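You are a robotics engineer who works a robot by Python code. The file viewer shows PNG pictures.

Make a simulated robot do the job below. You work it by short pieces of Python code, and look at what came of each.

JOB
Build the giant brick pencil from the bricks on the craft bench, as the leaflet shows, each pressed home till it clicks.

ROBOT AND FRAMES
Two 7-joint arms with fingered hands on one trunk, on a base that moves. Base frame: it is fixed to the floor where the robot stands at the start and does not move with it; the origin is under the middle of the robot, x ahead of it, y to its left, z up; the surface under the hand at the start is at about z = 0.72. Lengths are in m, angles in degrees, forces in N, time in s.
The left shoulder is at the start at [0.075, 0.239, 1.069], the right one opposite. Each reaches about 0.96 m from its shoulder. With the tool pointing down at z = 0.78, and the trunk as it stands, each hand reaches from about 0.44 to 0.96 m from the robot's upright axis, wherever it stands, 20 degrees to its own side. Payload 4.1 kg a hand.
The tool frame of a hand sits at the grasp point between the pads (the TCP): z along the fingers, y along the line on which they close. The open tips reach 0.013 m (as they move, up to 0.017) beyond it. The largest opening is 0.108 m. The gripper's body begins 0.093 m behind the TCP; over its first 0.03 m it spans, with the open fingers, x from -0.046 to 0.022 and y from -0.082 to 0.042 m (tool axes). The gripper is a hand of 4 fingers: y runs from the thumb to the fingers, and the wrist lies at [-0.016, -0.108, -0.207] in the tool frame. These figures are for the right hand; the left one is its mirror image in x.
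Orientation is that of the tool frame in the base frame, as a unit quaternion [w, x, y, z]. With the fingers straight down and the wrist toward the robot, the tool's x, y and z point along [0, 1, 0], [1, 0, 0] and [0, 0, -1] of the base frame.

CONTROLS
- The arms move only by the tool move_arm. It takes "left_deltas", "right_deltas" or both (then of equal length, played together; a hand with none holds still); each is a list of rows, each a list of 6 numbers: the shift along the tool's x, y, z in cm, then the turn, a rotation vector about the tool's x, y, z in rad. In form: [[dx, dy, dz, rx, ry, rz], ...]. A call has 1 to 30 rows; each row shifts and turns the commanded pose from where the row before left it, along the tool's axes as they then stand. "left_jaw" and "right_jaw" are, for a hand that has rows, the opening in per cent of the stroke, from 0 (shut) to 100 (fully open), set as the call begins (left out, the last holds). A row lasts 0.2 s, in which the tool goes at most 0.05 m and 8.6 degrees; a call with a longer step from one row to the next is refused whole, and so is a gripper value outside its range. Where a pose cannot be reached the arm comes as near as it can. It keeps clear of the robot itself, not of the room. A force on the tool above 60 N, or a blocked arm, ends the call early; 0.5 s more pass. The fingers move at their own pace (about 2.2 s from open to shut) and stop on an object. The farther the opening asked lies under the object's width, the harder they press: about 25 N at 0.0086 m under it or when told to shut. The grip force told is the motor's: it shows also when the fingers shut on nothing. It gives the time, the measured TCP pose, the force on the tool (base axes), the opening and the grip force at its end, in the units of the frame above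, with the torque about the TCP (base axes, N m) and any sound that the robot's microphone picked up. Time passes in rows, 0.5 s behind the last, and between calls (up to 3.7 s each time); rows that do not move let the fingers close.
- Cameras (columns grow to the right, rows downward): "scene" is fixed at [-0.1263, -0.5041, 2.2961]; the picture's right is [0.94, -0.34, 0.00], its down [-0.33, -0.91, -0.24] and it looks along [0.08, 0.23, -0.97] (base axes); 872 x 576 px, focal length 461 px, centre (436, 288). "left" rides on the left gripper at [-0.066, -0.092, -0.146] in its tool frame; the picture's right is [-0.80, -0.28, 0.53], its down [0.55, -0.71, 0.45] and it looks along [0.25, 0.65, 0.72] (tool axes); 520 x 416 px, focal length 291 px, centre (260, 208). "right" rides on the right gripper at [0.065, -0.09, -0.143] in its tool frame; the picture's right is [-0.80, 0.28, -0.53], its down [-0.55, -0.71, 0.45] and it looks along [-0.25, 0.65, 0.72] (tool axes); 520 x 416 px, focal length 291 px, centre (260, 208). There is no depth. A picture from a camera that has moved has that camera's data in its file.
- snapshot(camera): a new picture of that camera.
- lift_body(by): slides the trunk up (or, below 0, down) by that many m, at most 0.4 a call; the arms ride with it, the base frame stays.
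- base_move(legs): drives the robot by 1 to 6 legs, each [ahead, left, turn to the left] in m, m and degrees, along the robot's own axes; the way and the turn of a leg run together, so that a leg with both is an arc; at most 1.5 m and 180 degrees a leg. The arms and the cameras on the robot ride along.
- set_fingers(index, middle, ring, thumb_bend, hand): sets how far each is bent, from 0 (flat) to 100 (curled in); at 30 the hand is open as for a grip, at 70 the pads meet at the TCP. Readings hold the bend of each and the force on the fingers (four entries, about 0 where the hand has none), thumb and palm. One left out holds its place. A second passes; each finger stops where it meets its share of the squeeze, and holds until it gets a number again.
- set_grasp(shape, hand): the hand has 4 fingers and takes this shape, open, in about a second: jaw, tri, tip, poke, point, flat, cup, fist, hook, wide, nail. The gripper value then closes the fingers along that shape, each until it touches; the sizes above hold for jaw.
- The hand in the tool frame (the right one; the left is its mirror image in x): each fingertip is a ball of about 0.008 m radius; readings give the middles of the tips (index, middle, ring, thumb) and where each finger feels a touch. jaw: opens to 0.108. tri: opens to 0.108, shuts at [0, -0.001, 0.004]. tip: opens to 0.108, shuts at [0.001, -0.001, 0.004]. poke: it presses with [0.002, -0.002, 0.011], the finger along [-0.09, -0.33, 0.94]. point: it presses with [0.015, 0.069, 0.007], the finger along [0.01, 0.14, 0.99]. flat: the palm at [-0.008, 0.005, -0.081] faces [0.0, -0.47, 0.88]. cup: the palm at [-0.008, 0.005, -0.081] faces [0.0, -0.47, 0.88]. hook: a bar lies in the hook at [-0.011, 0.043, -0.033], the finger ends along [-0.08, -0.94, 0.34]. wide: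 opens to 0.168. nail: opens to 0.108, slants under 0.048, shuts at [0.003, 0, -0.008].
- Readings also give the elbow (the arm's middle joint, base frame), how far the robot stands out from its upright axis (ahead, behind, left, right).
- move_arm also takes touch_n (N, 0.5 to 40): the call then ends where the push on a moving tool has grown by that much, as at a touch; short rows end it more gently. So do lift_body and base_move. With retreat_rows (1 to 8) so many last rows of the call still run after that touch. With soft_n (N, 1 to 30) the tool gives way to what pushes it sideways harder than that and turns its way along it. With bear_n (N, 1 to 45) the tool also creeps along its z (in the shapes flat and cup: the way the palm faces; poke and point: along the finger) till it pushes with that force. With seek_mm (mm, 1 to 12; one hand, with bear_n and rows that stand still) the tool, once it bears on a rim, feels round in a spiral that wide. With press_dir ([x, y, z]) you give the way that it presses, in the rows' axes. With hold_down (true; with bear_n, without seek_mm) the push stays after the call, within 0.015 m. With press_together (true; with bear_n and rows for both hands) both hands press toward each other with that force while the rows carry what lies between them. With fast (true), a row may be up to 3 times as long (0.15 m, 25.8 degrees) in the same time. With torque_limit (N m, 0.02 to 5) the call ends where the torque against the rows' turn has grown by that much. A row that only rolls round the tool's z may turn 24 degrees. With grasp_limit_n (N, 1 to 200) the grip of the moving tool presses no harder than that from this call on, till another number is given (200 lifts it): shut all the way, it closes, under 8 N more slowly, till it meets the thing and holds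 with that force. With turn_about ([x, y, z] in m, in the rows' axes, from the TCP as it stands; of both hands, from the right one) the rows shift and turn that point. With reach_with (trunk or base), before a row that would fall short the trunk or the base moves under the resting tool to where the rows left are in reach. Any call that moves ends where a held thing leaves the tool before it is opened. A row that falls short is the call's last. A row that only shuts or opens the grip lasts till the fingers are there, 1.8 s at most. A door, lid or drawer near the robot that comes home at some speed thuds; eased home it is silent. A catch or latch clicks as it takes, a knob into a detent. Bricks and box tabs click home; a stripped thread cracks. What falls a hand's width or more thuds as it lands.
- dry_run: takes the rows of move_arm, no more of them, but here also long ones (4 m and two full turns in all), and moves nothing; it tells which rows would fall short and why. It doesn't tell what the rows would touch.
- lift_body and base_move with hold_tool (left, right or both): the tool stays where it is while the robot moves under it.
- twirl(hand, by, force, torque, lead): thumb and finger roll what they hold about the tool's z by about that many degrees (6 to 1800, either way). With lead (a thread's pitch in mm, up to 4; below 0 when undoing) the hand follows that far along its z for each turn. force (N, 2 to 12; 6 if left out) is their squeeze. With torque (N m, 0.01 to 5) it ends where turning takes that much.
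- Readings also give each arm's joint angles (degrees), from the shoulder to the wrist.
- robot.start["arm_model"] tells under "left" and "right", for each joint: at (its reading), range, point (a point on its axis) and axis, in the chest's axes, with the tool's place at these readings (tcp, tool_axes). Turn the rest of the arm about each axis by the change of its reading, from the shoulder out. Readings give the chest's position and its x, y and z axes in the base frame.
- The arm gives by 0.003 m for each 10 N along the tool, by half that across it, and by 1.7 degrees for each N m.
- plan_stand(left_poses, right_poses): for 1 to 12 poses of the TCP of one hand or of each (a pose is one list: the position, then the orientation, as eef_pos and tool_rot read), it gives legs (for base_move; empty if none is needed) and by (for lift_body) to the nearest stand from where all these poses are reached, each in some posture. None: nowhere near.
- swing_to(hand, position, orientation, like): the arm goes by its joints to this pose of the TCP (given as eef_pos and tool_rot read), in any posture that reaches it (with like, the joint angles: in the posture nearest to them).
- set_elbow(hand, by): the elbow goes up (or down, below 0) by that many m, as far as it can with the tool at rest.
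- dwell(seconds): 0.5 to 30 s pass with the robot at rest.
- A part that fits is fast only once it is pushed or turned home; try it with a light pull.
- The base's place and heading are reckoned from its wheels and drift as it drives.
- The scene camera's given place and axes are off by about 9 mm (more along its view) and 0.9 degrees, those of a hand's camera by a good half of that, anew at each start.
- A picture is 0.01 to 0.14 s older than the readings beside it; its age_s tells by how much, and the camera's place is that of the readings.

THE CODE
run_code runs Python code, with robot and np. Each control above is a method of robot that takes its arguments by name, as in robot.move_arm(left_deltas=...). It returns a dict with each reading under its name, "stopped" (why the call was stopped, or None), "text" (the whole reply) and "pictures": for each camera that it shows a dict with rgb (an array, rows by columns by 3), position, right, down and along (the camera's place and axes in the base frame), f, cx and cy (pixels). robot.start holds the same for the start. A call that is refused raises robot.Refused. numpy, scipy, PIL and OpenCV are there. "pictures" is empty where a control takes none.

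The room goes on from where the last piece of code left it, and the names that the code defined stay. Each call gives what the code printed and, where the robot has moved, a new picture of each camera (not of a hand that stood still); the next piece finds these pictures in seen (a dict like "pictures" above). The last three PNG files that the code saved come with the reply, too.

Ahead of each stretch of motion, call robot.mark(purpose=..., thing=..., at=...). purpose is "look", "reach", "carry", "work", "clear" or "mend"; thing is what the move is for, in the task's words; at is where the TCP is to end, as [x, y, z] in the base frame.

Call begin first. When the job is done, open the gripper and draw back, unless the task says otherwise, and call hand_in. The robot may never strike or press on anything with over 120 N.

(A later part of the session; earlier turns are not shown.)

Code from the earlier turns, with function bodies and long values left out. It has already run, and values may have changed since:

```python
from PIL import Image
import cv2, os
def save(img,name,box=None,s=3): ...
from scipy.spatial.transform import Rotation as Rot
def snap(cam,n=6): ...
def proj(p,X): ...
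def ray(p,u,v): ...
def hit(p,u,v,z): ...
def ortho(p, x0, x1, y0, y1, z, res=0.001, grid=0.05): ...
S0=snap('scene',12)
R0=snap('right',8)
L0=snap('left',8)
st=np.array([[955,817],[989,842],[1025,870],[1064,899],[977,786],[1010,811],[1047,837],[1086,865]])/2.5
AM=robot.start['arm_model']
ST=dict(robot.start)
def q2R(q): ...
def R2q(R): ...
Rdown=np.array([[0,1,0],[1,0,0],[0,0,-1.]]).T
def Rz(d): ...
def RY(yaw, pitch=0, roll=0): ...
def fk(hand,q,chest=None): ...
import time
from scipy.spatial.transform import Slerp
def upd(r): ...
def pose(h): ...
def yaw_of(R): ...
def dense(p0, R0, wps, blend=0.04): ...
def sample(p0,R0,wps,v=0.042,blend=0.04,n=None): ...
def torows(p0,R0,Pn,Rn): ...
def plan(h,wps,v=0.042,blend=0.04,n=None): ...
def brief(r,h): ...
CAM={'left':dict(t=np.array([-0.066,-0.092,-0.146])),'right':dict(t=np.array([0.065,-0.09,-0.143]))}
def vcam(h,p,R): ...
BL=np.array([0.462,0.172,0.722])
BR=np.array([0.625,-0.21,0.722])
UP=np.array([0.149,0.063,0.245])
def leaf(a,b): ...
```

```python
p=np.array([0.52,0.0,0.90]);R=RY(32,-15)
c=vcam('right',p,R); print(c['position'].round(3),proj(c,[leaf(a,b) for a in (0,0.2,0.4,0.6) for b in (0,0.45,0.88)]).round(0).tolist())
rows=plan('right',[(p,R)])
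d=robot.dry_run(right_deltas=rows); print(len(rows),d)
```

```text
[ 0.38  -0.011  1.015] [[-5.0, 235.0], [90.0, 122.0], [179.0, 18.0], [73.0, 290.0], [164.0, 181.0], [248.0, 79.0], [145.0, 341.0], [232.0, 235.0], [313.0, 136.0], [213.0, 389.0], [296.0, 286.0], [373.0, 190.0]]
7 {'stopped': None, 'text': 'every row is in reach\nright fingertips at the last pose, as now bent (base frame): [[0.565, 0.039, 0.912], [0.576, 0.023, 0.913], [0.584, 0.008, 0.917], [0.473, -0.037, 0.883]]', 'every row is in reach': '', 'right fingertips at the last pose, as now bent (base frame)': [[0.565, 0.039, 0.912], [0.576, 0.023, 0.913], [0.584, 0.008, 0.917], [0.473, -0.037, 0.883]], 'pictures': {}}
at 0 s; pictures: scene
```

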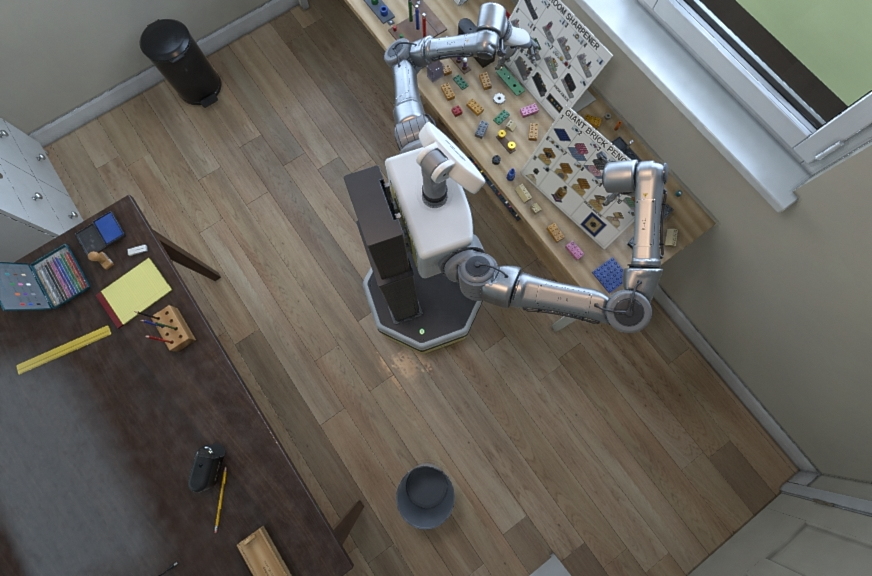

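```python
VIEWS=[]
def look(h,n=6,tag=''):
    c=snap(h,n); p,R=pose(h); c['tcp']=p; c['Rt']=R; c['hand']=h; c['tag']=tag; c['id']=len(VIEWS); VIEWS.append(c); return c
for h,c in (('right',R0),('left',L0)):
    c['tcp'],c['Rt']=pose(h); c['hand']=h; c['tag']='start'; c['id']=len(VIEWS); VIEWS.append(c)
robot.mark(purpose='look',thing='the pencil leaflet',at=list(p))
r=upd(robot.move_arm(right_deltas=rows)); brief(r,'right')
R1=look('right',10,'leaflet'); S1=snap('scene',10)
p_,R_=pose('right'); print(R_.T@(R1['position']-p_))
def rect(c,a0,a1,b0,b1,res=0.0003):
    W=int((a1-a0)*0.415/res);H=int((b1-b0)*0.293/res)
    A,B=np.meshgrid(a0+(np.arange(W)+.5)/W*(a1-a0),b1-(np.arange(H)+.5)/H*(b1-b0))
    X=BL+A.ravel()[:,None]*(BR-BL)+B.ravel()[:,None]*UP
    uv=proj(c,X).reshape(H,W,2).astype(np.float32)
    return cv2.remap(c['rgb'],uv[...,0]-.5,uv[...,1]-.5,cv2.INTER_CUBIC)
Image.fromarray(rect(R1,-0.03,0.7,-0.03,0.95,0.00022)).save('a.png')
Image.fromarray(ortho(S1,0.3,1.1,-0.5,0.4,0.735,0.0008)).save('b.png')
```

```text
right t 2.5 p [ 0.5179 -0.001   0.8996] yaw 31.9 tilt [-15.3   0.1] F [0.3, 0.4, 0.0] M [-0.02, 0.01, 0.01] w 0.1076 g 0.1 stop None ["right joints allow a turn about the tool's z of: [310.0, -40.0]"]
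   q [77.4, 50.8, -61.8, 128.7, -133.2, 71.4, -113.1] elbow [0.42, -0.4302, 1.0886] chest [0.0036, 0.0017, 1.0681]
[ 0.06419574 -0.089466   -0.14592416]
at 2 s; pictures: scene, right, a.png, b.png
```

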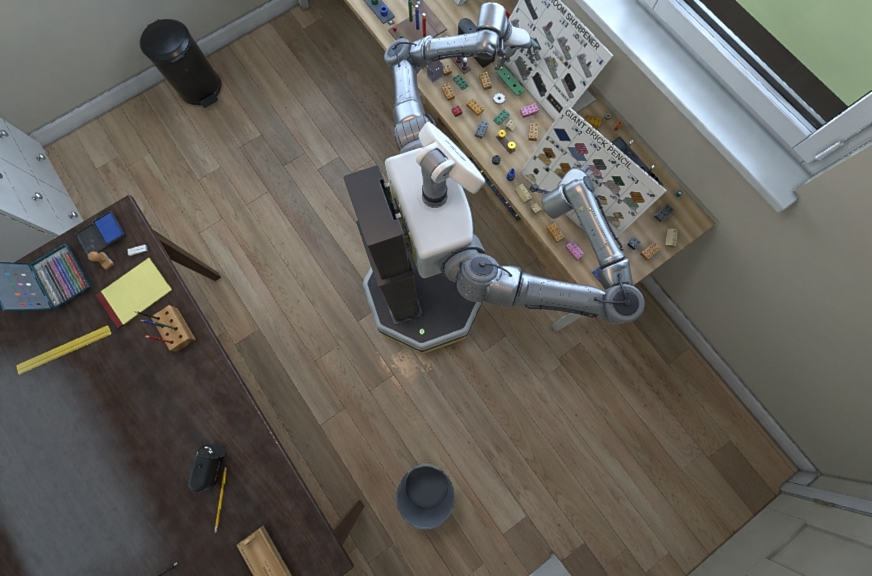

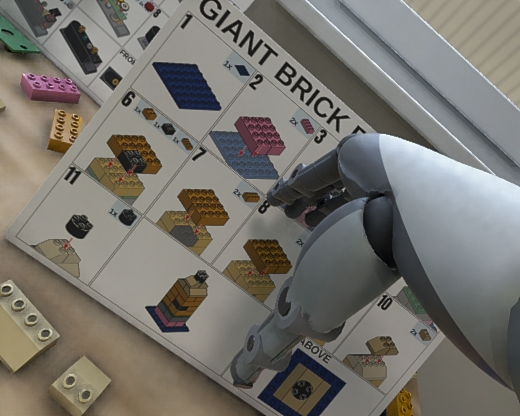

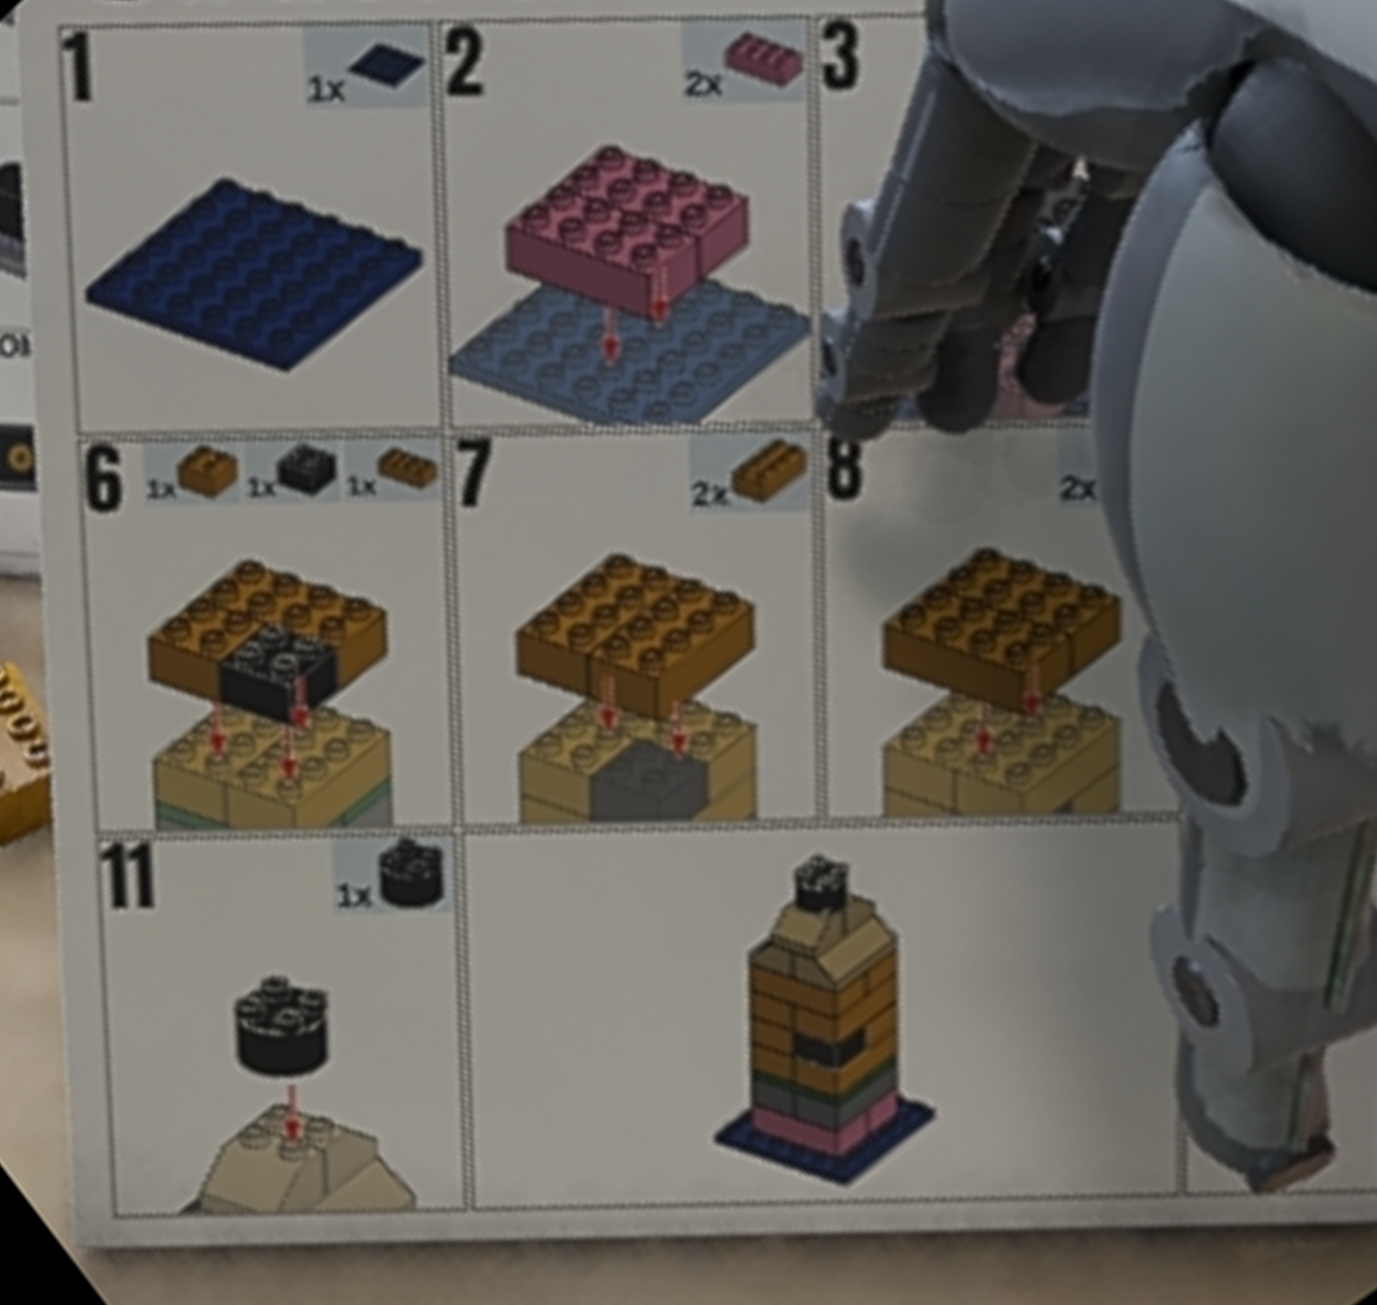

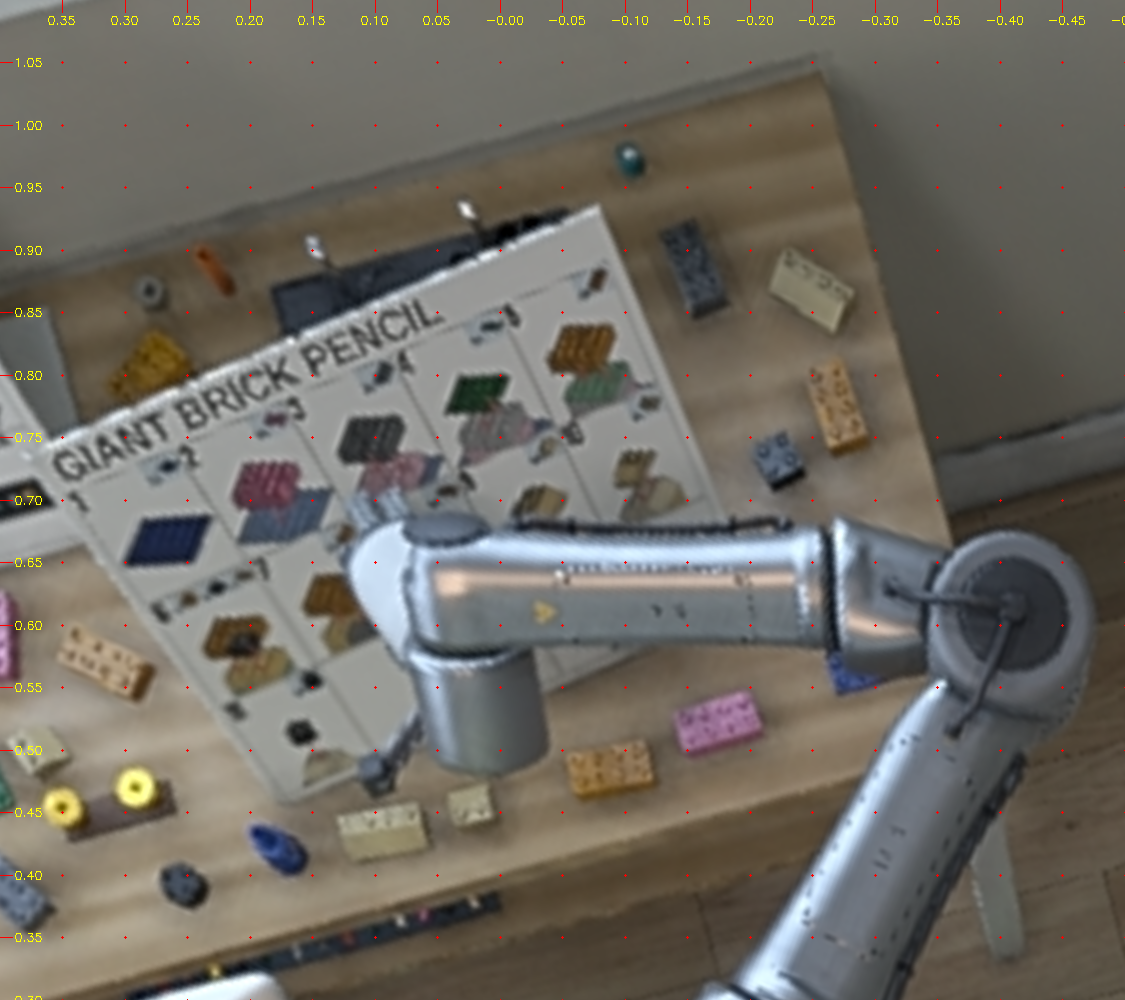

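```python
print(r['text'])
print({k:v for k,v in r['pictures']['right'].items() if k!='rgb'})
for i in range(2):
    s=robot.snapshot(camera='right'); print({k:v for k,v in s['pictures']['right'].items() if k!='rgb'})
print({k:v for k,v in s.items() if k!='pictures'})
print({k:v for k,v in R0.items() if k!='rgb'})
print({k:v for k,v in L0.items() if k!='rgb'})
print({k:v for k,v in snap('left',1).items() if k!='rgb'})
print(fk('right',ST['right_joint angles'])[0])
print(robot.dry_run(right_deltas=[[0]*6])['text'])
Image.fromarray(rect(R0,0.36,1.03,-0.03,0.95,0.00022)).save('a.png')
```

```text
time_s: 2.5
left_eef_pos: [0.5093, 0.4592, 0.9526]
left_tool_rot: [-0.001, 0.707, 0.708, -0.001]
left_ft_force: [0.2, 0.8, -0.6]
left_moment: [-0.01, 0.0, 0.01]
left_gripper_width: 0.1078
left_grip_force: 0.0
left_shape: jaw
left_bend: [30.0, 30.0, 30.0, 30.0]
left_finger forces: [0.0, 0.0, 0.0, 0.0, 0.1, 0.1]
left_fingertips: [[-0.0092, 0.0607, 0.0045], [0.01, 0.0625, 0.004], [0.0277, 0.0623, -0.0001], [0.0074, -0.0614, 0.0022]]
left_joint angles: [12.1, 70.2, 15.3, 131.8, 67.7, -94.6, 37.2]
left_elbow: [0.1508, 0.5991, 0.9574]
right_eef_pos: [0.5179, -0.001, 0.8996]
right_tool_rot: [0.064, 0.481, 0.867, 0.117]
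right_ft_force: [0.3, 0.4, 0.0]
right_moment: [-0.02, 0.01, 0.01]
right_gripper_width: 0.1076
right_grip_force: 0.1
right_shape: jaw
right_bend: [30.0, 30.0, 30.0, 30.0]
right_finger forces: [0.0, 0.0, 0.1, 0.1, 0.0, 0.0]
right_fingertips: [[0.0094, 0.0612, 0.0038], [-0.0093, 0.0616, 0.0043], [-0.0283, 0.0617, 0.0], [-0.0074, -0.0606, 0.0017]]
right_joint angles: [77.4, 50.8, -61.8, 128.7, -133.2, 71.4, -113.1]
right_elbow: [0.42, -0.4302, 1.0886]
right joints allow a turn about the tool's z of: [310.0, -40.0]
trunk travel left (down, up): [-0.575, 0.365]
robot x, y, heading: [0.0067, 0.0024, 0.2]
stands out: [0.596, 0.289, 0.683, 0.499]
chest position: [0.0036, 0.0017, 1.0681]
chest axes: [[1.0, 0.0, -0.0033], [0.0, 1.0, -0.0013], [0.0033, 0.0013, 1.0]]
Traceback (most recent call last):
  File "code8", line 3, in <module>
    print({k:v for k,v in r['pictures']['right'].items() if k!='rgb'})
                          ~~~~~~~~~~~~~^^^^^^^^^
KeyError: 'right'
at 2 s; pictures: none, as the robot has not moved
```

```python
for i in range(2):
    s=robot.snapshot(camera='right'); print({k:v for k,v in s['pictures']['right'].items() if k!='rgb'})
print({k:v for k,v in s.items() if k!='pictures'})
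print({k:v for k,v in R0.items() if k!='rgb'})
print({k:v for k,v in L0.items() if k!='rgb'})
print({k:v for k,v in snap('left',1).items() if k!='rgb'})
print(fk('right',ST['right_joint angles'])[0])
print(robot.dry_run(right_deltas=[[0]*6])['text'])
Image.fromarray(rect(R0,0.36,1.03,-0.03,0.95,0.00022)).save('a.png')
```

```text
{'position': array([ 0.3781, -0.0128,  1.0168]), 'right': array([ 0.5365, -0.6066,  0.5867]), 'down': array([-0.1847, -0.7628, -0.6197]), 'along': array([ 0.8235,  0.2242, -0.5212]), 'f': 290.7, 'cx': 260.0, 'cy': 208.0, 'age_s': 0.026}
{'position': array([ 0.3781, -0.0128,  1.0168]), 'right': array([ 0.5365, -0.6066,  0.5867]), 'down': array([-0.1847, -0.7628, -0.6197]), 'along': array([ 0.8235,  0.2242, -0.5212]), 'f': 290.7, 'cx': 260.0, 'cy': 208.0, 'age_s': 0.026}
{'stopped': None, 'text': 'taken', 'taken': ''}
{'position': array([ 0.5083, -0.0665,  1.1862]), 'right': array([ 0.2839, -0.7968,  0.5333]), 'down': array([-0.7069, -0.5498, -0.445 ]), 'along': array([ 0.6478, -0.2507, -0.7193]), 'f': 290.7, 'cx': 260.0, 'cy': 208.0, 'age_s': 0.028, 'tcp': array([ 0.5988, -0.1317,  1.0431]), 'Rt': array([[-1.00030109e-06,  9.99999000e-01, -1.41442574e-03],
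       [ 9.99999000e-01, -1.00030109e-06, -1.41442574e-03],
       [-1.41442574e-03, -1.41442574e-03, -9.99997999e-01]]), 'hand': 'right', 'tag': 'start', 'id': 0}
{'position': array([0.4176, 0.3948, 1.1011]), 'right': array([-0.2831, -0.7988, -0.5308]), 'down': array([-0.7069,  0.5479, -0.4474]), 'along': array([ 0.6482,  0.2485, -0.7197]), 'f': 290.7, 'cx': 260.0, 'cy': 208.0, 'age_s': 0.041, 'tcp': array([0.5095, 0.4589, 0.9529]), 'Rt': array([[-0.00141442,  0.999998  , -0.00141243],
       [ 0.999998  ,  0.00141243, -0.00141442],
       [-0.00141243, -0.00141442, -0.999998  ]]), 'hand': 'left', 'tag': 'start', 'id': 1}
{'position': array([0.4176, 0.3952, 1.101 ]), 'right': array([-0.2836, -0.7993, -0.5297]), 'down': array([-0.7073,  0.5474, -0.4472]), 'along': array([ 0.6474,  0.2478, -0.7207]), 'f': 290.7, 'cx': 260.0, 'cy': 208.0, 'age_s': 0.04}
[ 0.51554256 -0.00092094  0.90234398]
every row is in reach
right fingertips at the last pose, as now bent (base frame): [[0.565, 0.039, 0.912], [0.576, 0.023, 0.913], [0.584, 0.008, 0.917], [0.473, -0.037, 0.883]]
at 2 s; pictures: scene, a.png
```

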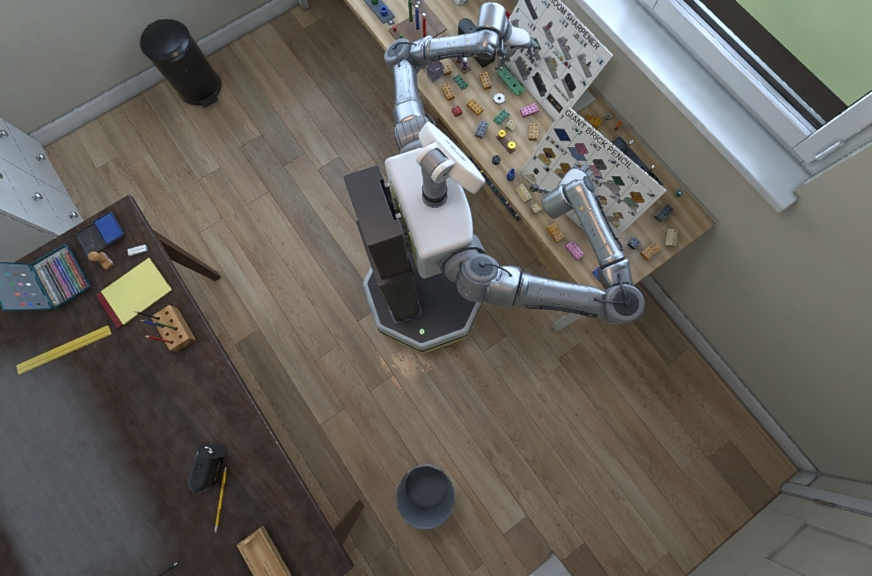

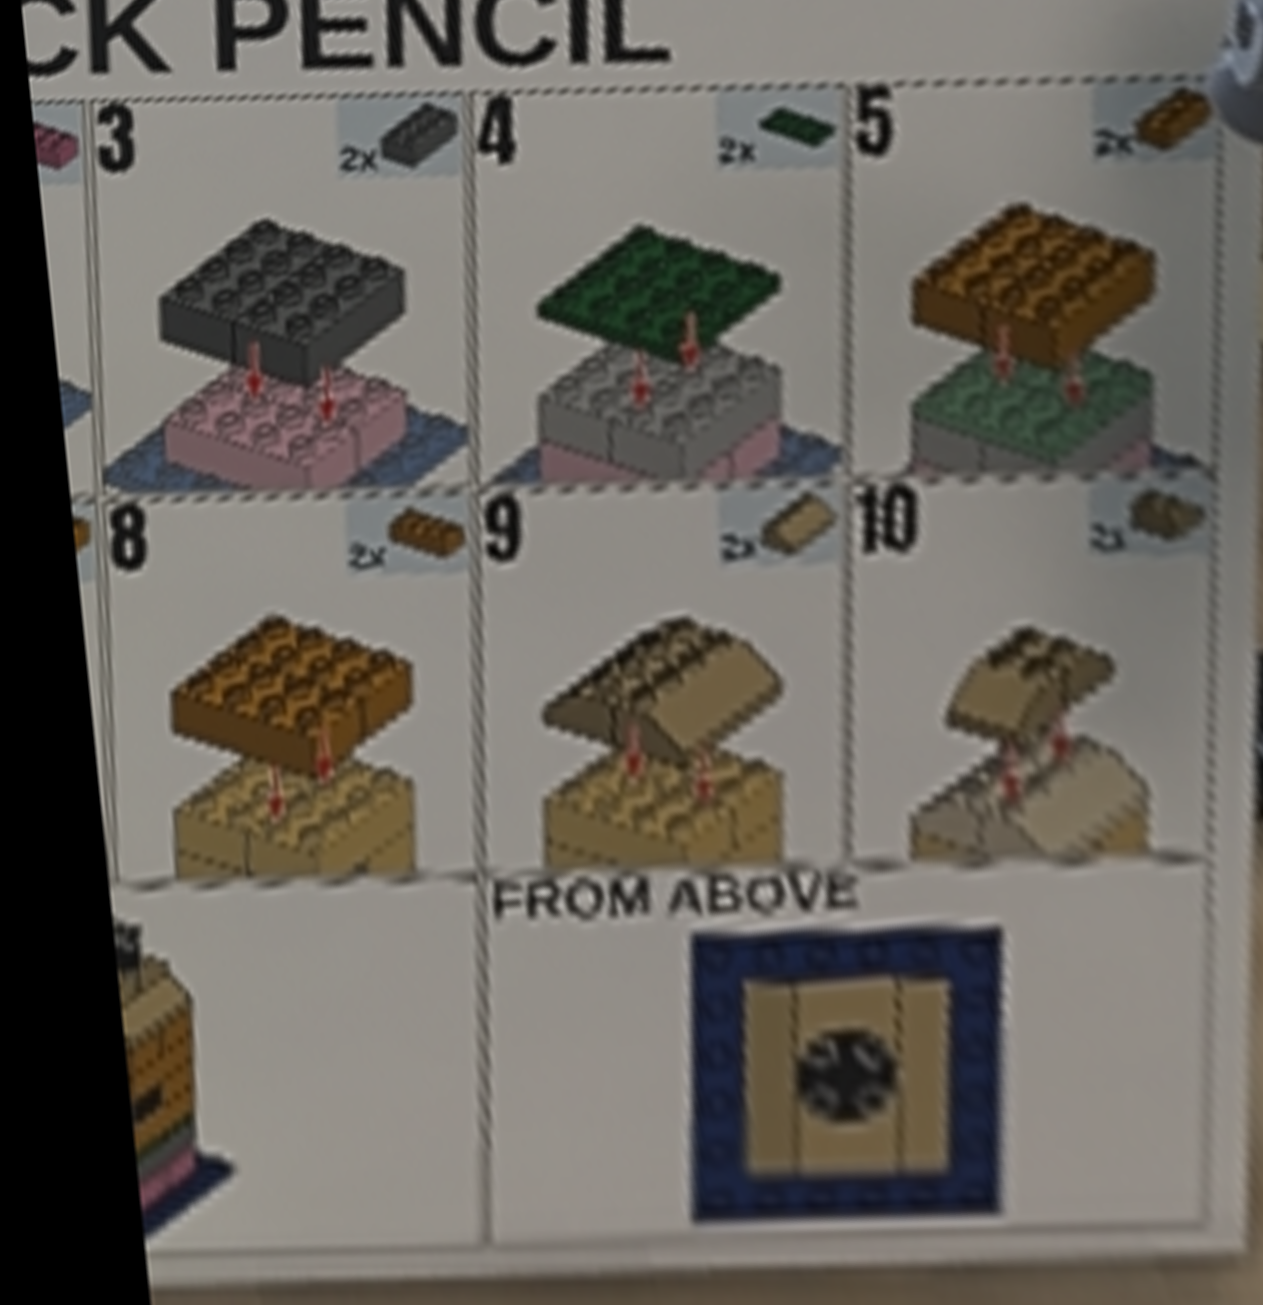

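```python
BR0={'pink1':(0.521,-0.175,106.5),'pink2':(0.59,0.408,0),'gray1':(0.39,0.395,46),'gray2':(0.885,-0.155,21),'green1':(0.478,0.421,21),'green2':(0.388,0.62,105),
'oA':(0.485,-0.088,98),'oB':(0.775,-0.272,17),'oC':(0.568,0.315,63),'oD':(0.40,0.495,113),'oE':(0.482,0.59,87),'oF':(0.327,0.597,92),'oG':(0.80,0.28,-45),
'o22':(0.355,0.69,0),'blk':(0.73,-0.222,25),'s4a':(0.435,0.095,100),'s4b':(0.868,-0.25,60),'s2a':(0.455,0.022,100),'s2b':(0.497,0.37,45),'rnd':(0.392,0.255,0)}
def tostand(p,R,s):
    Q=Rz(-s[2]); return Q@(np.array(p)-np.array([s[0],s[1],s[3] if len(s)>3 else 0])),Q@R
def long_rows(h,wps):
    p0,R0_=pose(h); return torows(p0,R0_,[np.array(w[0],float) for w in wps],[w[1] for w in wps])
def dry(h,wps):
    return robot.dry_run(**{h+'_deltas':long_rows(h,wps)})['text']
def ok(t): return t.startswith('every row')
stands=[(0.1,-0.15,0),(0.1,-0.25,0),(0.15,-0.25,0),(0.1,-0.2,-15),(0.15,-0.25,-15),(0.1,-0.3,0),(0.12,-0.3,16)]
for s in stands:
    out=[]
    for yaw in (16.5,-73.5):
        wps=[((0.47,0.15,0.92),RY(0)),((0.6,-0.305,0.95),RY(yaw)),((0.6,-0.305,0.735),RY(yaw)),((0.58,-0.35,0.85),RY(yaw))]
        t=dry('left',[tostand(p_,R_,s) for p_,R_ in wps]); out.append('ok' if ok(t) else t[:200].replace('\n',' | '))
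    print(s,out)
```

```text
(0.1, -0.15, 0) ['left hand would fall short: row 1, 2, 3, 4 (row 1: joint 4 at its end (1 is at the shoulder); short by 0.134 m and 0.0 degrees; the last pose is in reach with the trunk moved by 0.1 m; with reach_with', 'left hand would fall short: row 1, 2, 3, 4 (row 1: joint 4 at its end (1 is at the shoulder); short by 0.134 m and 0.0 degrees; the last pose is in reach with the trunk moved by 0.15 m; with reach_wit']
(0.1, -0.25, 0) ['left hand would fall short: row 1, 2, 3, 4 (row 1: joint 4 at its end (1 is at the shoulder); short by 0.073 m and 0.0 degrees; the last pose is in reach with the trunk moved by 0.1 m; with reach_with', 'left hand would fall short: row 1, 2, 3, 4 (row 1: joint 4 at its end (1 is at the shoulder); short by 0.073 m and 0.0 degrees; the last pose is in reach with the trunk moved by -0.05 m; with reach_wi']
(0.15, -0.25, 0) ['left hand would fall short: row 1, 2, 3, 4 (row 1: joint 4 at its end (1 is at the shoulder); short by 0.117 m and 0.0 degrees; the last pose is in reach with the trunk moved by 0.1 m; with reach_with', 'left hand would fall short: row 1, 2, 3, 4 (row 1: joint 4 at its end (1 is at the shoulder); short by 0.117 m and 0.0 degrees; the last pose is in reach with the trunk moved by 0.1 m; with reach_with']
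(0.1, -0.2, -15) ['left hand would fall short: row 1, 2, 3, 4 (row 1: joint 4 at its end (1 is at the shoulder); short by 0.166 m and 10.0 degrees; the last pose is in reach with the trunk moved by 0.15 m; with reach_wi', 'left hand would fall short: row 1, 2, 3, 4 (row 1: joint 4 at its end (1 is at the shoulder); short by 0.166 m and 10.0 degrees; another posture of the arm reaches the last pose; with reach_with the r']
(0.15, -0.25, -15) ['left hand would fall short: row 1, 2, 3, 4 (row 1: joint 4 at its end (1 is at the shoulder); short by 0.215 m and 11.0 degrees; the last pose is in reach with the trunk moved by 0.1 m; with reach_wit', 'left hand would fall short: row 1, 2, 3, 4 (row 1: joint 4 at its end (1 is at the shoulder); short by 0.215 m and 11.0 degrees; another posture of the arm reaches the last pose; with reach_with the r']
(0.1, -0.3, 0) ['left hand would fall short: row 1, 2, 3, 4 (row 1: joint 4 at its end (1 is at the shoulder); short by 0.054 m and 0.0 degrees; the last pose is in reach with the trunk moved by 0.1 m; with reach_with', 'left hand would fall short: row 1, 2, 3, 4 (row 1: joint 4 at its end (1 is at the shoulder); short by 0.054 m and 0.0 degrees; another posture of the arm reaches the last pose; with reach_with the ro']
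(0.12, -0.3, 16) ['left hand would fall short: row 2, 3, 4 (row 2: joint 1, 4 at its end (1 is at the shoulder); short by 0.471 m and 17.0 degrees; the last pose is in reach with the trunk moved by 0.05 m; with reach_wi', 'left hand would fall short: row 2, 3, 4 (row 2: joint 1, 4 at its end (1 is at the shoulder); short by 0.463 m and 71.0 degrees; the last pose is in reach with the trunk moved by 0.25 m; with reach_wi']
at 2 s; pictures: scene
```

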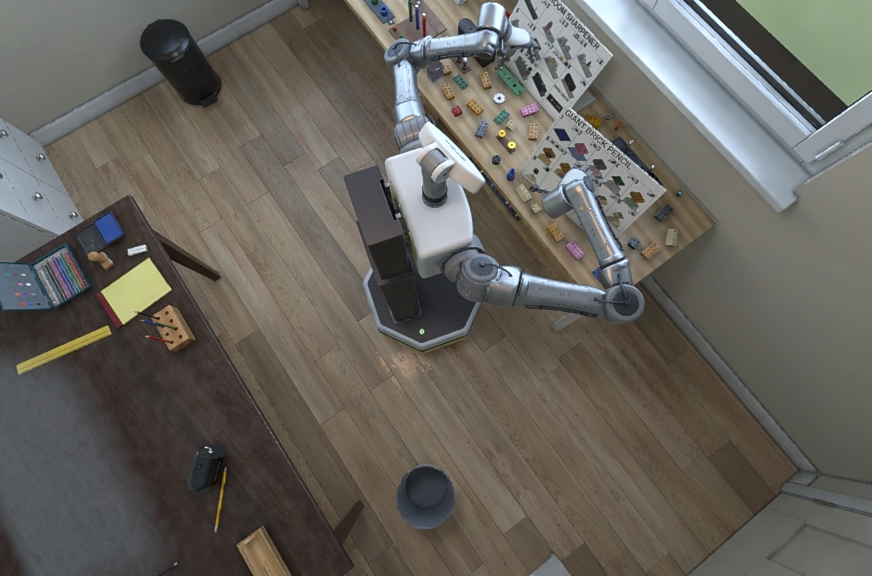

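```python
def rodr(a,t):
    c,s=np.cos(t),np.sin(t);x,y,z=a;C=1-c
    return np.array([[c+x*x*C,x*y*C-z*s,x*z*C+y*s],[y*x*C+z*s,c+y*y*C,y*z*C-x*s],[z*x*C-y*s,z*y*C+x*s,c+z*z*C]])
AMn={h:dict(a=np.array(AM[h]['axis'])/np.linalg.norm(AM[h]['axis'],axis=1)[:,None],p=np.array(AM[h]['point']),q=np.radians(AM[h]['at']),lim=np.radians(AM[h]['range']),tcp=np.array(AM[h]['tcp'])+[0.003,0,-0.0025],Rt=Rot.from_matrix(np.array(AM[h]['tool_axes']).T).as_matrix()) for h in AM}
def fkc(h,q):
    m=AMn[h];R=np.eye(3);t=np.zeros(3);pts=np.zeros((7,3));axs=np.zeros((7,3))
    for i in range(7):
        p=m['p'][i];pts[i]=R@p+t;axs[i]=R@m['a'][i];Ri=rodr(m['a'][i],q[i]-m['q'][i]);t=R@(p-Ri@p)+t;R=R@Ri
    return R@m['tcp']+t,R@m['Rt'],pts,axs
def logR(R):
    w=np.array([R[2,1]-R[1,2],R[0,2]-R[2,0],R[1,0]-R[0,1]])/2;s=np.linalg.norm(w);c=(np.trace(R)-1)/2
    return w*(np.arctan2(s,c)/s) if s>1e-9 else w
def ikc(h,p,R,q0,it=40,kc=0.15):
    q=np.array(q0,float);lim=AMn[h]['lim'];mid=lim.mean(1);half=(lim[:,1]-lim[:,0])/2
    for k in range(it):
        t,Rt,pts,axs=fkc(h,q);e=np.r_[p-t,0.3*logR(R@Rt.T)]
        J=np.vstack([np.cross(axs,t-pts).T,0.3*axs.T]);Jp=J.T@np.linalg.inv(J@J.T+1e-4*np.eye(6))
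        x=(q-mid)/half;g=-x**5*(kc if k<it-5 else 0)
        dq=Jp@e+(np.eye(7)-Jp@J)@g;m=np.abs(dq).max()
        if m>0.3:dq*=0.3/m
        q=np.clip(q+dq,lim[:,0],lim[:,1])
    t,Rt,pts,axs=fkc(h,q);err=np.linalg.norm(np.r_[p-t,0.3*logR(R@Rt.T)])
    return q,err,np.degrees(np.minimum(q-lim[:,0],lim[:,1]-q)).min(),pts
def chest_of(s): return np.array([s[0]+0.004,s[1]+0.001,1.068+(s[3] if len(s)>3 else 0)]),Rz(s[2])
def ikw(h,p,R,s,q0,**k):
    c,C=chest_of(s);q,e,m,pts=ikc(h,C.T@(np.array(p)-c),C.T@R,q0,**k);return q,e,m,pts@C.T+c
qL=np.radians(ST['left_joint angles']);qR=np.radians(ST['right_joint angles'])
np.set_printoptions(linewidth=200,suppress=True)
for s in [(0.1,-0.25,0,0),(0.1,-0.25,0,0.15),(0.1,-0.25,0,0.25),(0.05,-0.3,0,0.15),(0.05,-0.2,-15,0.15),(0.1,-0.2,0,0.2)]:
    print('stand',s)
    for yaw in (16.5,-73.5):
        for z in (0.735,0.85,0.95):
            q,e,m,pts=ikw('left',(0.6,-0.305,z),RY(yaw),s,np.radians([60,30,-30,100,90,-70,30]),it=80)
            print('  ',yaw,z,'err %.3f m %.0f'%(e,m),np.degrees(q).round(0),pts[3].round(2),pts[5].round(2))
```

```text
stand (0.1, -0.25, 0, 0)
   16.5 0.735 err 0.000 m 16 [ 82.  22. -98. 122.  46. -99. 139.] [ 0.57 -0.    1.03] [ 0.49 -0.32  0.94]
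   16.5 0.85 err 0.000 m 15 [104.  27. -98. 129.  65. -90. 143.] [ 0.56 -0.01  1.19] [ 0.49 -0.32  1.06]
   16.5 0.95 err 0.000 m 15 [119.  33. -95. 129.  80. -85. 137.] [ 0.52 -0.01  1.29] [ 0.49 -0.32  1.16]
   -73.5 0.735 err 0.000 m 22 [ 53.  35. -66. 122.  52. -63.  19.] [0.49 0.13 0.9 ] [ 0.58 -0.19  0.94]
   -73.5 0.85 err 0.000 m 17 [ 68.  40. -64. 127.  65. -64.  26.] [0.53 0.14 1.  ] [ 0.58 -0.19  1.06]
   -73.5 0.95 err 0.000 m 17 [ 80.  44. -60. 127.  79. -65.  28.] [0.54 0.14 1.09] [ 0.58 -0.19  1.16]
stand (0.1, -0.25, 0, 0.15)
   16.5 0.735 err 0.000 m 17 [ 22.   2. -62.  95. -17. -98.  81.] [ 0.33 -0.04  0.87] [ 0.49 -0.32  0.94]
   16.5 0.85 err 0.000 m 11 [  71.   20.  -95.  118.   36. -104.  132.] [0.55 0.01 1.11] [ 0.49 -0.32  1.06]
   16.5 0.95 err 0.000 m 17 [ 96.  24. -99. 127.  57. -94. 143.] [ 0.57 -0.01  1.28] [ 0.49 -0.32  1.16]
   -73.5 0.735 err 0.000 m 38 [ 36.  26. -66. 106.  42. -56.   3.] [0.42 0.11 0.95] [ 0.58 -0.19  0.94]
   -73.5 0.85 err 0.000 m 25 [ 48.  33. -66. 119.  49. -62.  15.] [0.48 0.13 1.02] [ 0.58 -0.19  1.06]
   -73.5 0.95 err 0.000 m 18 [ 61.  38. -65. 126.  59. -64.  24.] [0.52 0.14 1.1 ] [ 0.58 -0.19  1.16]
stand (0.1, -0.25, 0, 0.25)
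   16.5 0.735 err 0.000 m 24 [ 19.   1. -65.  80. -19. -83.  88.] [ 0.31 -0.04  0.96] [ 0.49 -0.32  0.94]
   16.5 0.85 err 0.000 m 14 [  23.    2.  -63.   97.  -16. -101.   82.] [ 0.34 -0.03  0.97] [ 0.49 -0.32  1.06]
   16.5 0.95 err 0.000 m 11 [  71.   20.  -95.  118.   36. -104.  132.] [0.55 0.01 1.21] [ 0.49 -0.32  1.16]
   -73.5 0.735 err 0.000 m 43 [ 30.  20. -66.  91.  40. -48.  -8.] [0.38 0.08 1.01] [ 0.58 -0.19  0.94]
   -73.5 0.85 err 0.000 m 36 [ 38.  27. -66. 108.  42. -57.   5.] [0.43 0.11 1.05] [ 0.58 -0.19  1.06]
   -73.5 0.95 err 0.000 m 25 [ 48.  33. -66. 119.  49. -62.  15.] [0.48 0.13 1.12] [ 0.58 -0.19  1.16]
stand (0.05, -0.3, 0, 0.15)
   16.5 0.735 err 0.000 m 20 [ 28.  11. -63.  96.  -7. -95.  85.] [ 0.32 -0.03  0.89] [ 0.49 -0.32  0.94]
   16.5 0.85 err 0.000 m 14 [  65.   27.  -88.  116.   31. -101.  120.] [0.49 0.02 1.09] [ 0.49 -0.32  1.06]
   16.5 0.95 err 0.000 m 19 [ 89.  33. -96. 125.  51. -93. 132.] [0.52 0.01 1.25] [ 0.49 -0.32  1.16]
   -73.5 0.735 err 0.000 m 42 [ 37.  30. -61. 102.  51. -55.  -7.] [0.38 0.08 0.96] [ 0.58 -0.19  0.94]
   -73.5 0.85 err 0.000 m 30 [ 48.  37. -61. 114.  58. -60.   4.] [0.42 0.11 1.03] [ 0.58 -0.19  1.06]
   -73.5 0.95 err 0.000 m 24 [ 59.  43. -60. 120.  67. -63.  11.] [0.45 0.12 1.11] [ 0.58 -0.19  1.16]
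stand (0.05, -0.2, -15, 0.15)
   16.5 0.735 err 0.000 m 15 [  24.    7.  -53.   94.  -14. -100.   87.] [ 0.35 -0.02  0.88] [ 0.49 -0.32  0.94]
   16.5 0.85 err 0.000 m 12 [  69.   31.  -92.  117.   39. -103.  135.] [0.57 0.01 1.12] [ 0.49 -0.32  1.06]
   16.5 0.95 err 0.000 m 19 [ 92.  36. -99. 125.  58. -95. 144.] [ 0.58 -0.01  1.28] [ 0.49 -0.32  1.16]
   -73.5 0.735 err 0.000 m 39 [ 32.  34. -58. 105.  40. -55.   9.] [0.44 0.12 0.95] [ 0.58 -0.19  0.94]
   -73.5 0.85 err 0.000 m 26 [ 43.  42. -59. 118.  47. -61.  19.] [0.5  0.14 1.03] [ 0.58 -0.19  1.06]
   -73.5 0.95 err 0.000 m 19 [ 55.  48. -59. 125.  57. -64.  27.] [0.53 0.14 1.11] [ 0.58 -0.19  1.16]
stand (0.1, -0.2, 0, 0.2)
   16.5 0.735 err 0.000 m 20 [ 25.  -3. -68.  81. -15. -92.  90.] [ 0.34 -0.02  0.93] [ 0.49 -0.32  0.94]
   16.5 0.85 err 0.000 m 5 [  45.    6.  -78.  101.    9. -110.  105.] [0.45 0.01 1.  ] [ 0.49 -0.32  1.06]
   16.5 0.95 err 0.000 m 19 [ 89.  15. -99. 117.  53. -96. 141.] [ 0.57 -0.01  1.27] [ 0.49 -0.32  1.16]
   -73.5 0.735 err 0.000 m 41 [ 36.  18. -69.  94.  38. -52.   2.] [0.42 0.1  0.98] [ 0.58 -0.19  0.94]
   -73.5 0.85 err 0.000 m 35 [ 46.  24. -69. 109.  43. -60.  14.] [0.47 0.13 1.04] [ 0.58 -0.19  1.06]
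   -73.5 0.95 err 0.000 m 26 [ 58.  29. -69. 118.  51. -63.  24.] [0.52 0.14 1.11] [ 0.58 -0.19  1.16]
at 2 s; pictures: none, as the robot has not moved
```

```python
def sweep(h,xy,z,s,q0,y0,yaws):
    res={}
    q,e,m,pts=ikw(h,(xy[0],xy[1],z),RY(y0),s,q0,it=60); qs=q
    for sg in (1,-1):
        q=qs
        for y in sorted([y for y in yaws if (y-y0)*sg>=0],key=lambda y:abs(y-y0)):
            q,e,m,pts=ikw(h,(xy[0],xy[1],z),RY(y),s,q,it=22); res[y]=(m if e<0.002 else -1,q,pts)
    return res
yaws=list(range(-135,136,15))
qLn=np.radians([30,40,-30,110,60,-70,20])
t0=time.time()
for s in [(0.08,-0.25,0,0.12),(0.08,-0.15,0,0.12)]:
    print('stand',s,'\n       ',' '.join('%4d'%y for y in yaws))
    for n in ['pink2','gray1','green1','green2','oC','oD','oE','oF','oG','o22','s4a','s2a','s2b','rnd','oA']:
        res=sweep('left',BR0[n][:2],0.738,s,qLn,0,yaws); print('L%-6s'%n,' '.join('%4d'%res[y][0] for y in yaws))
    for z in (0.74,0.86,0.93):
        res=sweep('left',(0.6,-0.305),z,s,qLn,-45,yaws); print('LT%.2f '%z,' '.join('%4d'%res[y][0] for y in yaws))
    for nm,q0 in (('R',qR),('r',qLn)):
        for n in ['pink1','gray2','oA','oB','blk','s4b','s4a','s2a']:
            res=sweep('right',BR0[n][:2],0.738,s,q0,30,yaws); print(nm+'%-6s'%n,' '.join('%4d'%res[y][0] for y in yaws))
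        for z in (0.74,0.86,0.93):
            res=sweep('right',(0.6,-0.305),z,s,q0,30,yaws); print(nm+'T%.2f '%z,' '.join('%4d'%res[y][0] for y in yaws),np.degrees(res[15][1]).round(0))
print(time.time()-t0)
```

```text
65   61   54   46   39   32   28   19   -1   -1
Lo22      -1   -1   -1   -1   -1   -1   -1   -1   -1   -1   -1   44   50   50   54   53   45   39   28
Ls4a      45   42   28    9   17   15   14   11    8    6    5    6    8   12   14   10    5    1   -1
Ls2a      22   19   16   13   11   10    9    7    5    5    6    8   13   16   11    6    2   -1   -1
Ls2b      17   18   21   26   33   43   52   46   41   37   34   33   32   33   23   15   11   14   18
Lrnd      30   33   36   34   32   28   23   19   16   14   12   11   11   13   16   16   14    9    6
LoA       24   21   17   13   11    9    8    8    8   10   14   19   16   10    5    0   -1   -1   -1
LT0.74    44   49   45   40   36   34   34   34   29   21   14    9    6    1   -1   -1   -1   -1   -1
LT0.86    41   42   35   29   25   22   21   20   21   14    9   10   10   -1   -1   -1   -1   -1   -1
LT0.93    38   39   32   26   21   18   16   15   15   17   18   18    9    0   -1   -1   -1   -1   -1
Rpink1    23   21   20   19   19   20   21   23   26   26   17   12   13   20   31   21   13    9    7
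Rgray2    -1   -1   -1   -1   -1   -1   -1   -1   -1   -1   -1   -1   -1   -1   -1   -1   -1   -1   -1
RoA        9    7    6    6    6    7    9   11   14   17   22   19   16   19   28   27   17   13   10
RoB       -1   -1   -1   -1   24   30   35   39   37   34   36   39   -1   -1   -1   -1   -1   -1   -1
Rblk      -1   -1   -1   15   21   26   30   34   36   31   30   36   25   -1   -1   -1   -1   -1   -1
Rs4b      -1   -1   -1   -1   -1   -1   -1   20   31   36   27   -1   -1   -1   -1   -1   -1   -1   -1
Rs4a      -1   -1   -1   -1   -1   -1   -1   -1   -1   -1   -1    1    5    8   10   -1   -1   -1   -1
Rs2a      -1   -1   -1   -1   -1   -1   -1   -1   -1    3    7   11   15   19   20   11    6    3    0
RT0.74    22   23   24   26   28   30   31   32   22   14   12   16   24   33   16    9    5    3    1 [  63.   41.  -86.  111. -152.   66.  -96.]
RT0.86    21   21   23   25   27   29   30   31   28   25   24   25   29   23   -1   -1   -1   -1   -1 [  79.   47.  -86.  120. -137.   69.  -94.]
RT0.93    19   20   21   23   26   28   29   31   26   23   21   23   27    8   -1   -1   -1   -1   -1 [  89.   50.  -87.  122. -127.   69.  -94.]
rpink1    -1   -1   -1   -1   -1   -1    1    7   14   17   23   28   26   26   27   29   33   38   44
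rgray2    -1   -1   -1   -1   -1   -1   -1   -1   -1   14   20   21   -1   -1   -1   -1   -1   -1   -1
roA       -1   -1   -1   -1   -1   -1   -1    0    7   15   20   27   32   32   32   34   37   40   36
roB       -1   -1   -1    9   11   13   18   24   32   38   41   45   49   51   50   46   40   -1   -1
rblk      -1   -1    8    5    5    8   12   18   26   35   39   42   46   49   50   47   43   37   27
rs4b      -1   -1   -1   -1   -1   -1   15   22   27   31   34   36   37   35   -1   -1   -1   -1   -1
rs4a      -1   -1   -1   -1   -1   -1   -1   -1   -1   -1    0    5    9   13   15   16   15   13    8
rs2a      -1   -1   -1   -1   -1   -1   -1   -1   -1    5   10   15   19   23   25   27   26   24   21
rT0.74    -1   -1   -1   -1    1    6   10   12   16   24   27   25   26   27   29   33   39   45   42 [ 22.  27. -57. 117.   4. -81.  54.]
rT0.86    -1   -1   -1   -1   -1    0    8    5    7   12   12   12   13   15   18   23   29   35   39 [ 47.  41. -70. 132.  22. -89.  77.]
rT0.93    -1   -1   -1   -1   -1   -1   11   10    7    6    6    6    8   11   14   20   26   32   36 [ 63.  48. -75. 138.  34. -88.  87.]
stand (0.08, -0.15, 0, 0.12) 
        -135 -120 -105  -90  -75  -60  -45  -30  -15    0   15   30   45   60   75   90  105  120  135
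Lpink2    15   18   22   29   37   49   54   47   42   39   37   36   37   28   18   10    7   10   14
Lgray1    27   30   32   35   38   34   29   25   21   18   16   14   14   16   18   18   16   13   10
Lgreen1   21   23   27   33   41   48   42   36   32   28   26   25   25   26   19   13   13   16   17
Lgreen2    1    4   -1    9   16   23   31   39   43   38   38   40   44   45   37   30   24   22   22
LoC       23   27   33   43   48   42   35   31   29   27   25   25   27   18    9    7   10   12    9
LoD       20   21   23   26   30   35   40   36   33   31   29   27   26   27   28   22   19   20   23
LoE       -1   -1   -1   -1   16   26   36   47   51   46   44   45   48   46   36   27   19   14   14
LoF       11   15   15   17   21   25   30   36   36   34   36   39   38   37   35   30   26   25   26
LoG       -1   -1   -1   -1   -1   46   58   66   66   61   54   46   37   29   23   19   19   13   -1
Lo22      -1   -1   -1   -1   -1   -1   -1   30   41   44   42   42   45   49   44   37   31   27   25
Ls4a      17   15   12    9    8    7    6    4    3    3    5    8   13   16   10    5    0   -1   -1
Ls2a      19   16   12    9    7    6    5    4    5    7   11   15   17   11    6    1   -1   -1   -1
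Ls2b      23   26   31   39   46   41   35   30   27   24   23   22   22   24   15   10   12   14   11
Lrnd      44   43   40   36   31   24   20   16   11    8    6    5    5    7   12   12    8    4    0
LoA       27   23   19   15   13   11   11   12   15   19   22   15    9    4    0   -1   -1   -1   -1
LT0.74    31   36   40   41   41   38   35   31   27   21   13    7    2   -1   -1   -1   -1   -1   -1
LT0.86    37   42   45   39   35   33   32   32   23   16   13   14   13    4   -1   -1   -1   -1   -1
LT0.93    39   44   42   36   31   28   27   27   26   22   21   21   13    7    3    0   -1   -1   -1
Rpink1    27   26   26   27   28   29   29   29   25   13    7    7   13   22   29   19   11    7    4
Rgray2    -1   -1   -1   -1   -1   -1   -1    4   23   29   17   -1   -1   -1   -1   -1   -1   -1   -1
RoA       26   23   21   20   19   19   20   22   25   25   15   10    9   15   25   28   17   12    8
RoB       -1   -1   17   27   32   38   43   36   31   30   36   28   -1   -1   -1   -1   -1   -1   -1
Rblk      -1   15   20   25   30   34   39   35   28   24   26   36    8   -1   -1   -1   -1   -1   -1
Rs4b      -1   -1   -1   -1   -1    7   29   39   45   47   22   -1   -1   -1   -1   -1   -1   -1   -1
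Rs4a      -1   -1   -1   -1   -1   -1   -1   -1    1    5    8   12   17   21   23   19   10    6    3
Rs2a       9    6    5    4    4    5    6    8   10   14   18   20   15   16   24   31   20   15   12
RT0.74    24   25   26   27   28   29   29   21   12    9   12   20   30   24   11    5    2    0   -1 [  51.   56.  -75.  115. -151.   59. -110.]
RT0.86    22   22   24   25   26   27   27   24   20   18   19   23   28   -1   -1   -1   -1   -1   -1 [  69.   63.  -80.  124. -137.   62. -106.]
RT0.93    20   20   22   23   25   26   26   21   18   16   17   20   19   -1   -1   -1   -1   -1   -1 [  80.   67.  -82.  126. -126.   62. -107.]
rpink1    -1   -1   -1   -1   -1    2    7   14   17   20   20   18   17   18   19   22   26   30   35
rgray2    -1   -1   -1   -1   -1   -1   -1   20   26   30   33   34   35   18   -1   -1   -1   -1   -1
roA       -1   -1   -1   -1   -1   -1    1    7   13   19   22   23   21   21   21   23   26   31   36
roB       -1   10    9    8   10   13   18   25   34   42   50   53   55   59   58   50   39   29   -1
rblk       4    4    3    4    6    9   13   19   27   36   45   46   47   50   55   57   47   37   28
rs4b      -1   -1   -1   -1   -1   21   27   32   36   39   42   45   46   44   18   -1   -1   -1   -1
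rs4a      -1   -1   -1   -1   -1   -1   -1   -1   -1    5   11   16   21   25   28   30   30   28   25
rs2a      -1   -1   -1   -1   -1   -1   -1   -1    4   11   18   24   29   30   30   32   34   38   35
rT0.74    -1   -1   -1    2    6   11   12   14   21   23   21   21   22   24   28   32   38   43   39 [ 15.  37. -48. 122.  10. -74.  48.]
rT0.86    -1   -1   -1   -1   -1    7    4    3    8    7    7    8   10   13   17   22   28   33   34 [ 34.  52. -56. 136.  24. -83.  65.]
rT0.93    -1   -1   -1   -1   -1    4    5    3    1    1    1    3    5    9   13   19   25   31   31 [ 48.  60. -60. 142.  35. -83.  73.]
18.466489791870117
at 2 s; pictures: none, as the robot has not moved
```

```python
def best(h,p,yaw,s,q0,y0=0):
    q,e,m,pts=ikw(h,p,RY(y0),s,q0,it=40)
    for y in np.linspace(y0,yaw,4)[1:]: q,e,m,pts=ikw(h,p,RY(y),s,q,it=20)
    return (m if e<0.002 else -1),q,pts
T0=(0.6,-0.305)
keys=[('left','T',T0,0.74,-73.5),('left','Th',T0,0.97,-73.5),('left','T16',T0,0.86,16.5),('left','T16h',T0,0.91,16.5),('left','s4a',BR0['s4a'],0.738,-80),('left','s2a',BR0['s2a'],0.738,-80),('left','rnd',BR0['rnd'],0.738,-70),('left','gr1',BR0['gray1'],0.738,-44),('left','oG',BR0['oG'],0.738,45),('left','o22',BR0['o22'],0.738,0),('left','oF',BR0['oF'],0.738,2),('left','grn2',BR0['green2'],0.73,105),('left','oE',BR0['oE'],0.738,87),('left','via',(0.47,0.1),0.86,-40),
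('right','T',T0,0.74,16.5),('right','Th',T0,0.91,16.5),('right','p1',BR0['pink1'],0.738,16.5),('right','p1h',BR0['pink1'],0.82,16.5),('right','gr2',BR0['gray2'],0.738,21),('right','s4b',BR0['s4b'],0.738,60),('right','oA',BR0['oA'],0.738,98)]
print(' '*26,' '.join('%4s'%k[1] for k in keys))
for s in [(0.08,-0.15,0,0.12),(0.08,-0.15,0,0.2),(0.08,-0.15,0,0.27),(0.05,-0.12,0,0.15),(0.05,-0.17,0,0.15),(0.1,-0.15,0,0.2),(0.08,-0.18,5,0.2),(0.06,-0.15,-8,0.18)]:
    print('%-26s'%str(s),' '.join('%4d'%best(h,(xy[0],xy[1],z),y,s,qLn)[0] for h,n,xy,z,y in keys))
```

```text
T   Th  T16 T16h  s4a  s2a  rnd  gr1   oG  o22   oF grn2   oE  via    T   Th   p1  p1h  gr2  s4b   oA
(0.08, -0.15, 0, 0.12)       41   29    6   19    8    8   24   26   37   45   35   23   29   -1   21    3   21   12   35   45   25
(0.08, -0.15, 0, 0.2)        38   33    7    1   19   20   31   41   46   49   33   35   40    2   33   10   32   21   27   -1   35
(0.08, -0.15, 0, 0.27)       33   38   15   10   32   32   42   53   40   -1   40   45   49   12   45   19   41   30   -1   -1   46
(0.05, -0.12, 0, 0.15)       36   39   10   16   14   16   19   32   43   45   31   24   30   -1   29   10   25   15   29   -1   30
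(0.05, -0.17, 0, 0.15)       42   33    5   14   15   16   24   36   47   48   37   29   35    0   30   10   30   19   -1   -1   34
(0.1, -0.15, 0, 0.2)         38   30    6   -1   18   18   31   40   47   50   32   36   40    0   31    7   30   19   30   37   33
(0.08, -0.18, 5, 0.2)        36   34    8    4   22   22   21   45   44   26   42   37   43    5   31    8   32   21   31   36   35
(0.06, -0.15, -8, 0.18)      46   28    4   -1   18   16   31   39   45   45   33   34   38    0   38   17   35   24   -1   -1   41
at 2 s; pictures: none, as the robot has not moved
```

```python
robot.mark(purpose='reach',thing='the bricks and the blue base plate',at=[0.593,-0.151,1.07])
r=upd(robot.lift_body(by=0.17)); brief(r,'right')
r=upd(robot.base_move(legs=[[0.075,-0.15,0]])); brief(r,'right'); brief(r,'left'); print(r['robot x, y, heading'],r['chest axes'])
R2=look('right',6,'stand'); L2=look('left',6,'stand'); S2=snap('scene',10)
for h,c in (('right',R2),('left',L2)): print(c['Rt'].T@(c['position']-c['tcp']))
Image.fromarray(ortho(S2,0.1,1.05,-0.5,1.0,0.735,0.001)).save('a.png')
```

```text
right t 5.1 p [ 0.5194 -0.0011  1.0696] yaw 31.9 tilt [-15.3   0.1] F [-0.6, -0.2, 0.1] M [-0.02, 0.01, 0.01] w 0.1076 g 0.0 stop None []
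   q [77.6, 50.9, -61.9, 128.8, -133.1, 71.3, -113.0] elbow [0.4211, -0.4315, 1.2538] chest [0.0043, 0.0013, 1.2361]
right t 7.2 p [ 0.5933 -0.1479  1.0699] yaw 31.9 tilt [-15.3   0.1] F [-0.3, 1.0, 0.6] M [0.0, 0.02, 0.04] w 0.1076 g 0.1 stop None []
   q [77.7, 50.9, -61.9, 128.7, -132.9, 71.5, -113.0] elbow [0.495, -0.5787, 1.2553] chest [0.08, -0.1476, 1.2367]
left t 7.2 p [0.5841 0.3122 1.1239] yaw 0.1 tilt [ 0.1 -0.1] F [-0.1, 0.1, -0.7] M [-0.03, -0.04, -0.03] w 0.1078 g 0.0 stop None []
   q [12.3, 70.4, 15.4, 131.8, 67.9, -94.7, 37.2] elbow [0.2261, 0.4515, 1.1268] chest [0.08, -0.1476, 1.2367]
[0.0748, -0.149, 0.0] [[1.0, 0.0003, -0.0032], [-0.0003, 1.0, -0.0015], [0.0032, 0.0015, 1.0]]
[ 0.06352543 -0.09075361 -0.14503379]
[-0.06537794 -0.09169969 -0.14657825]
at 7 s; pictures: scene, right, left, a.png
```

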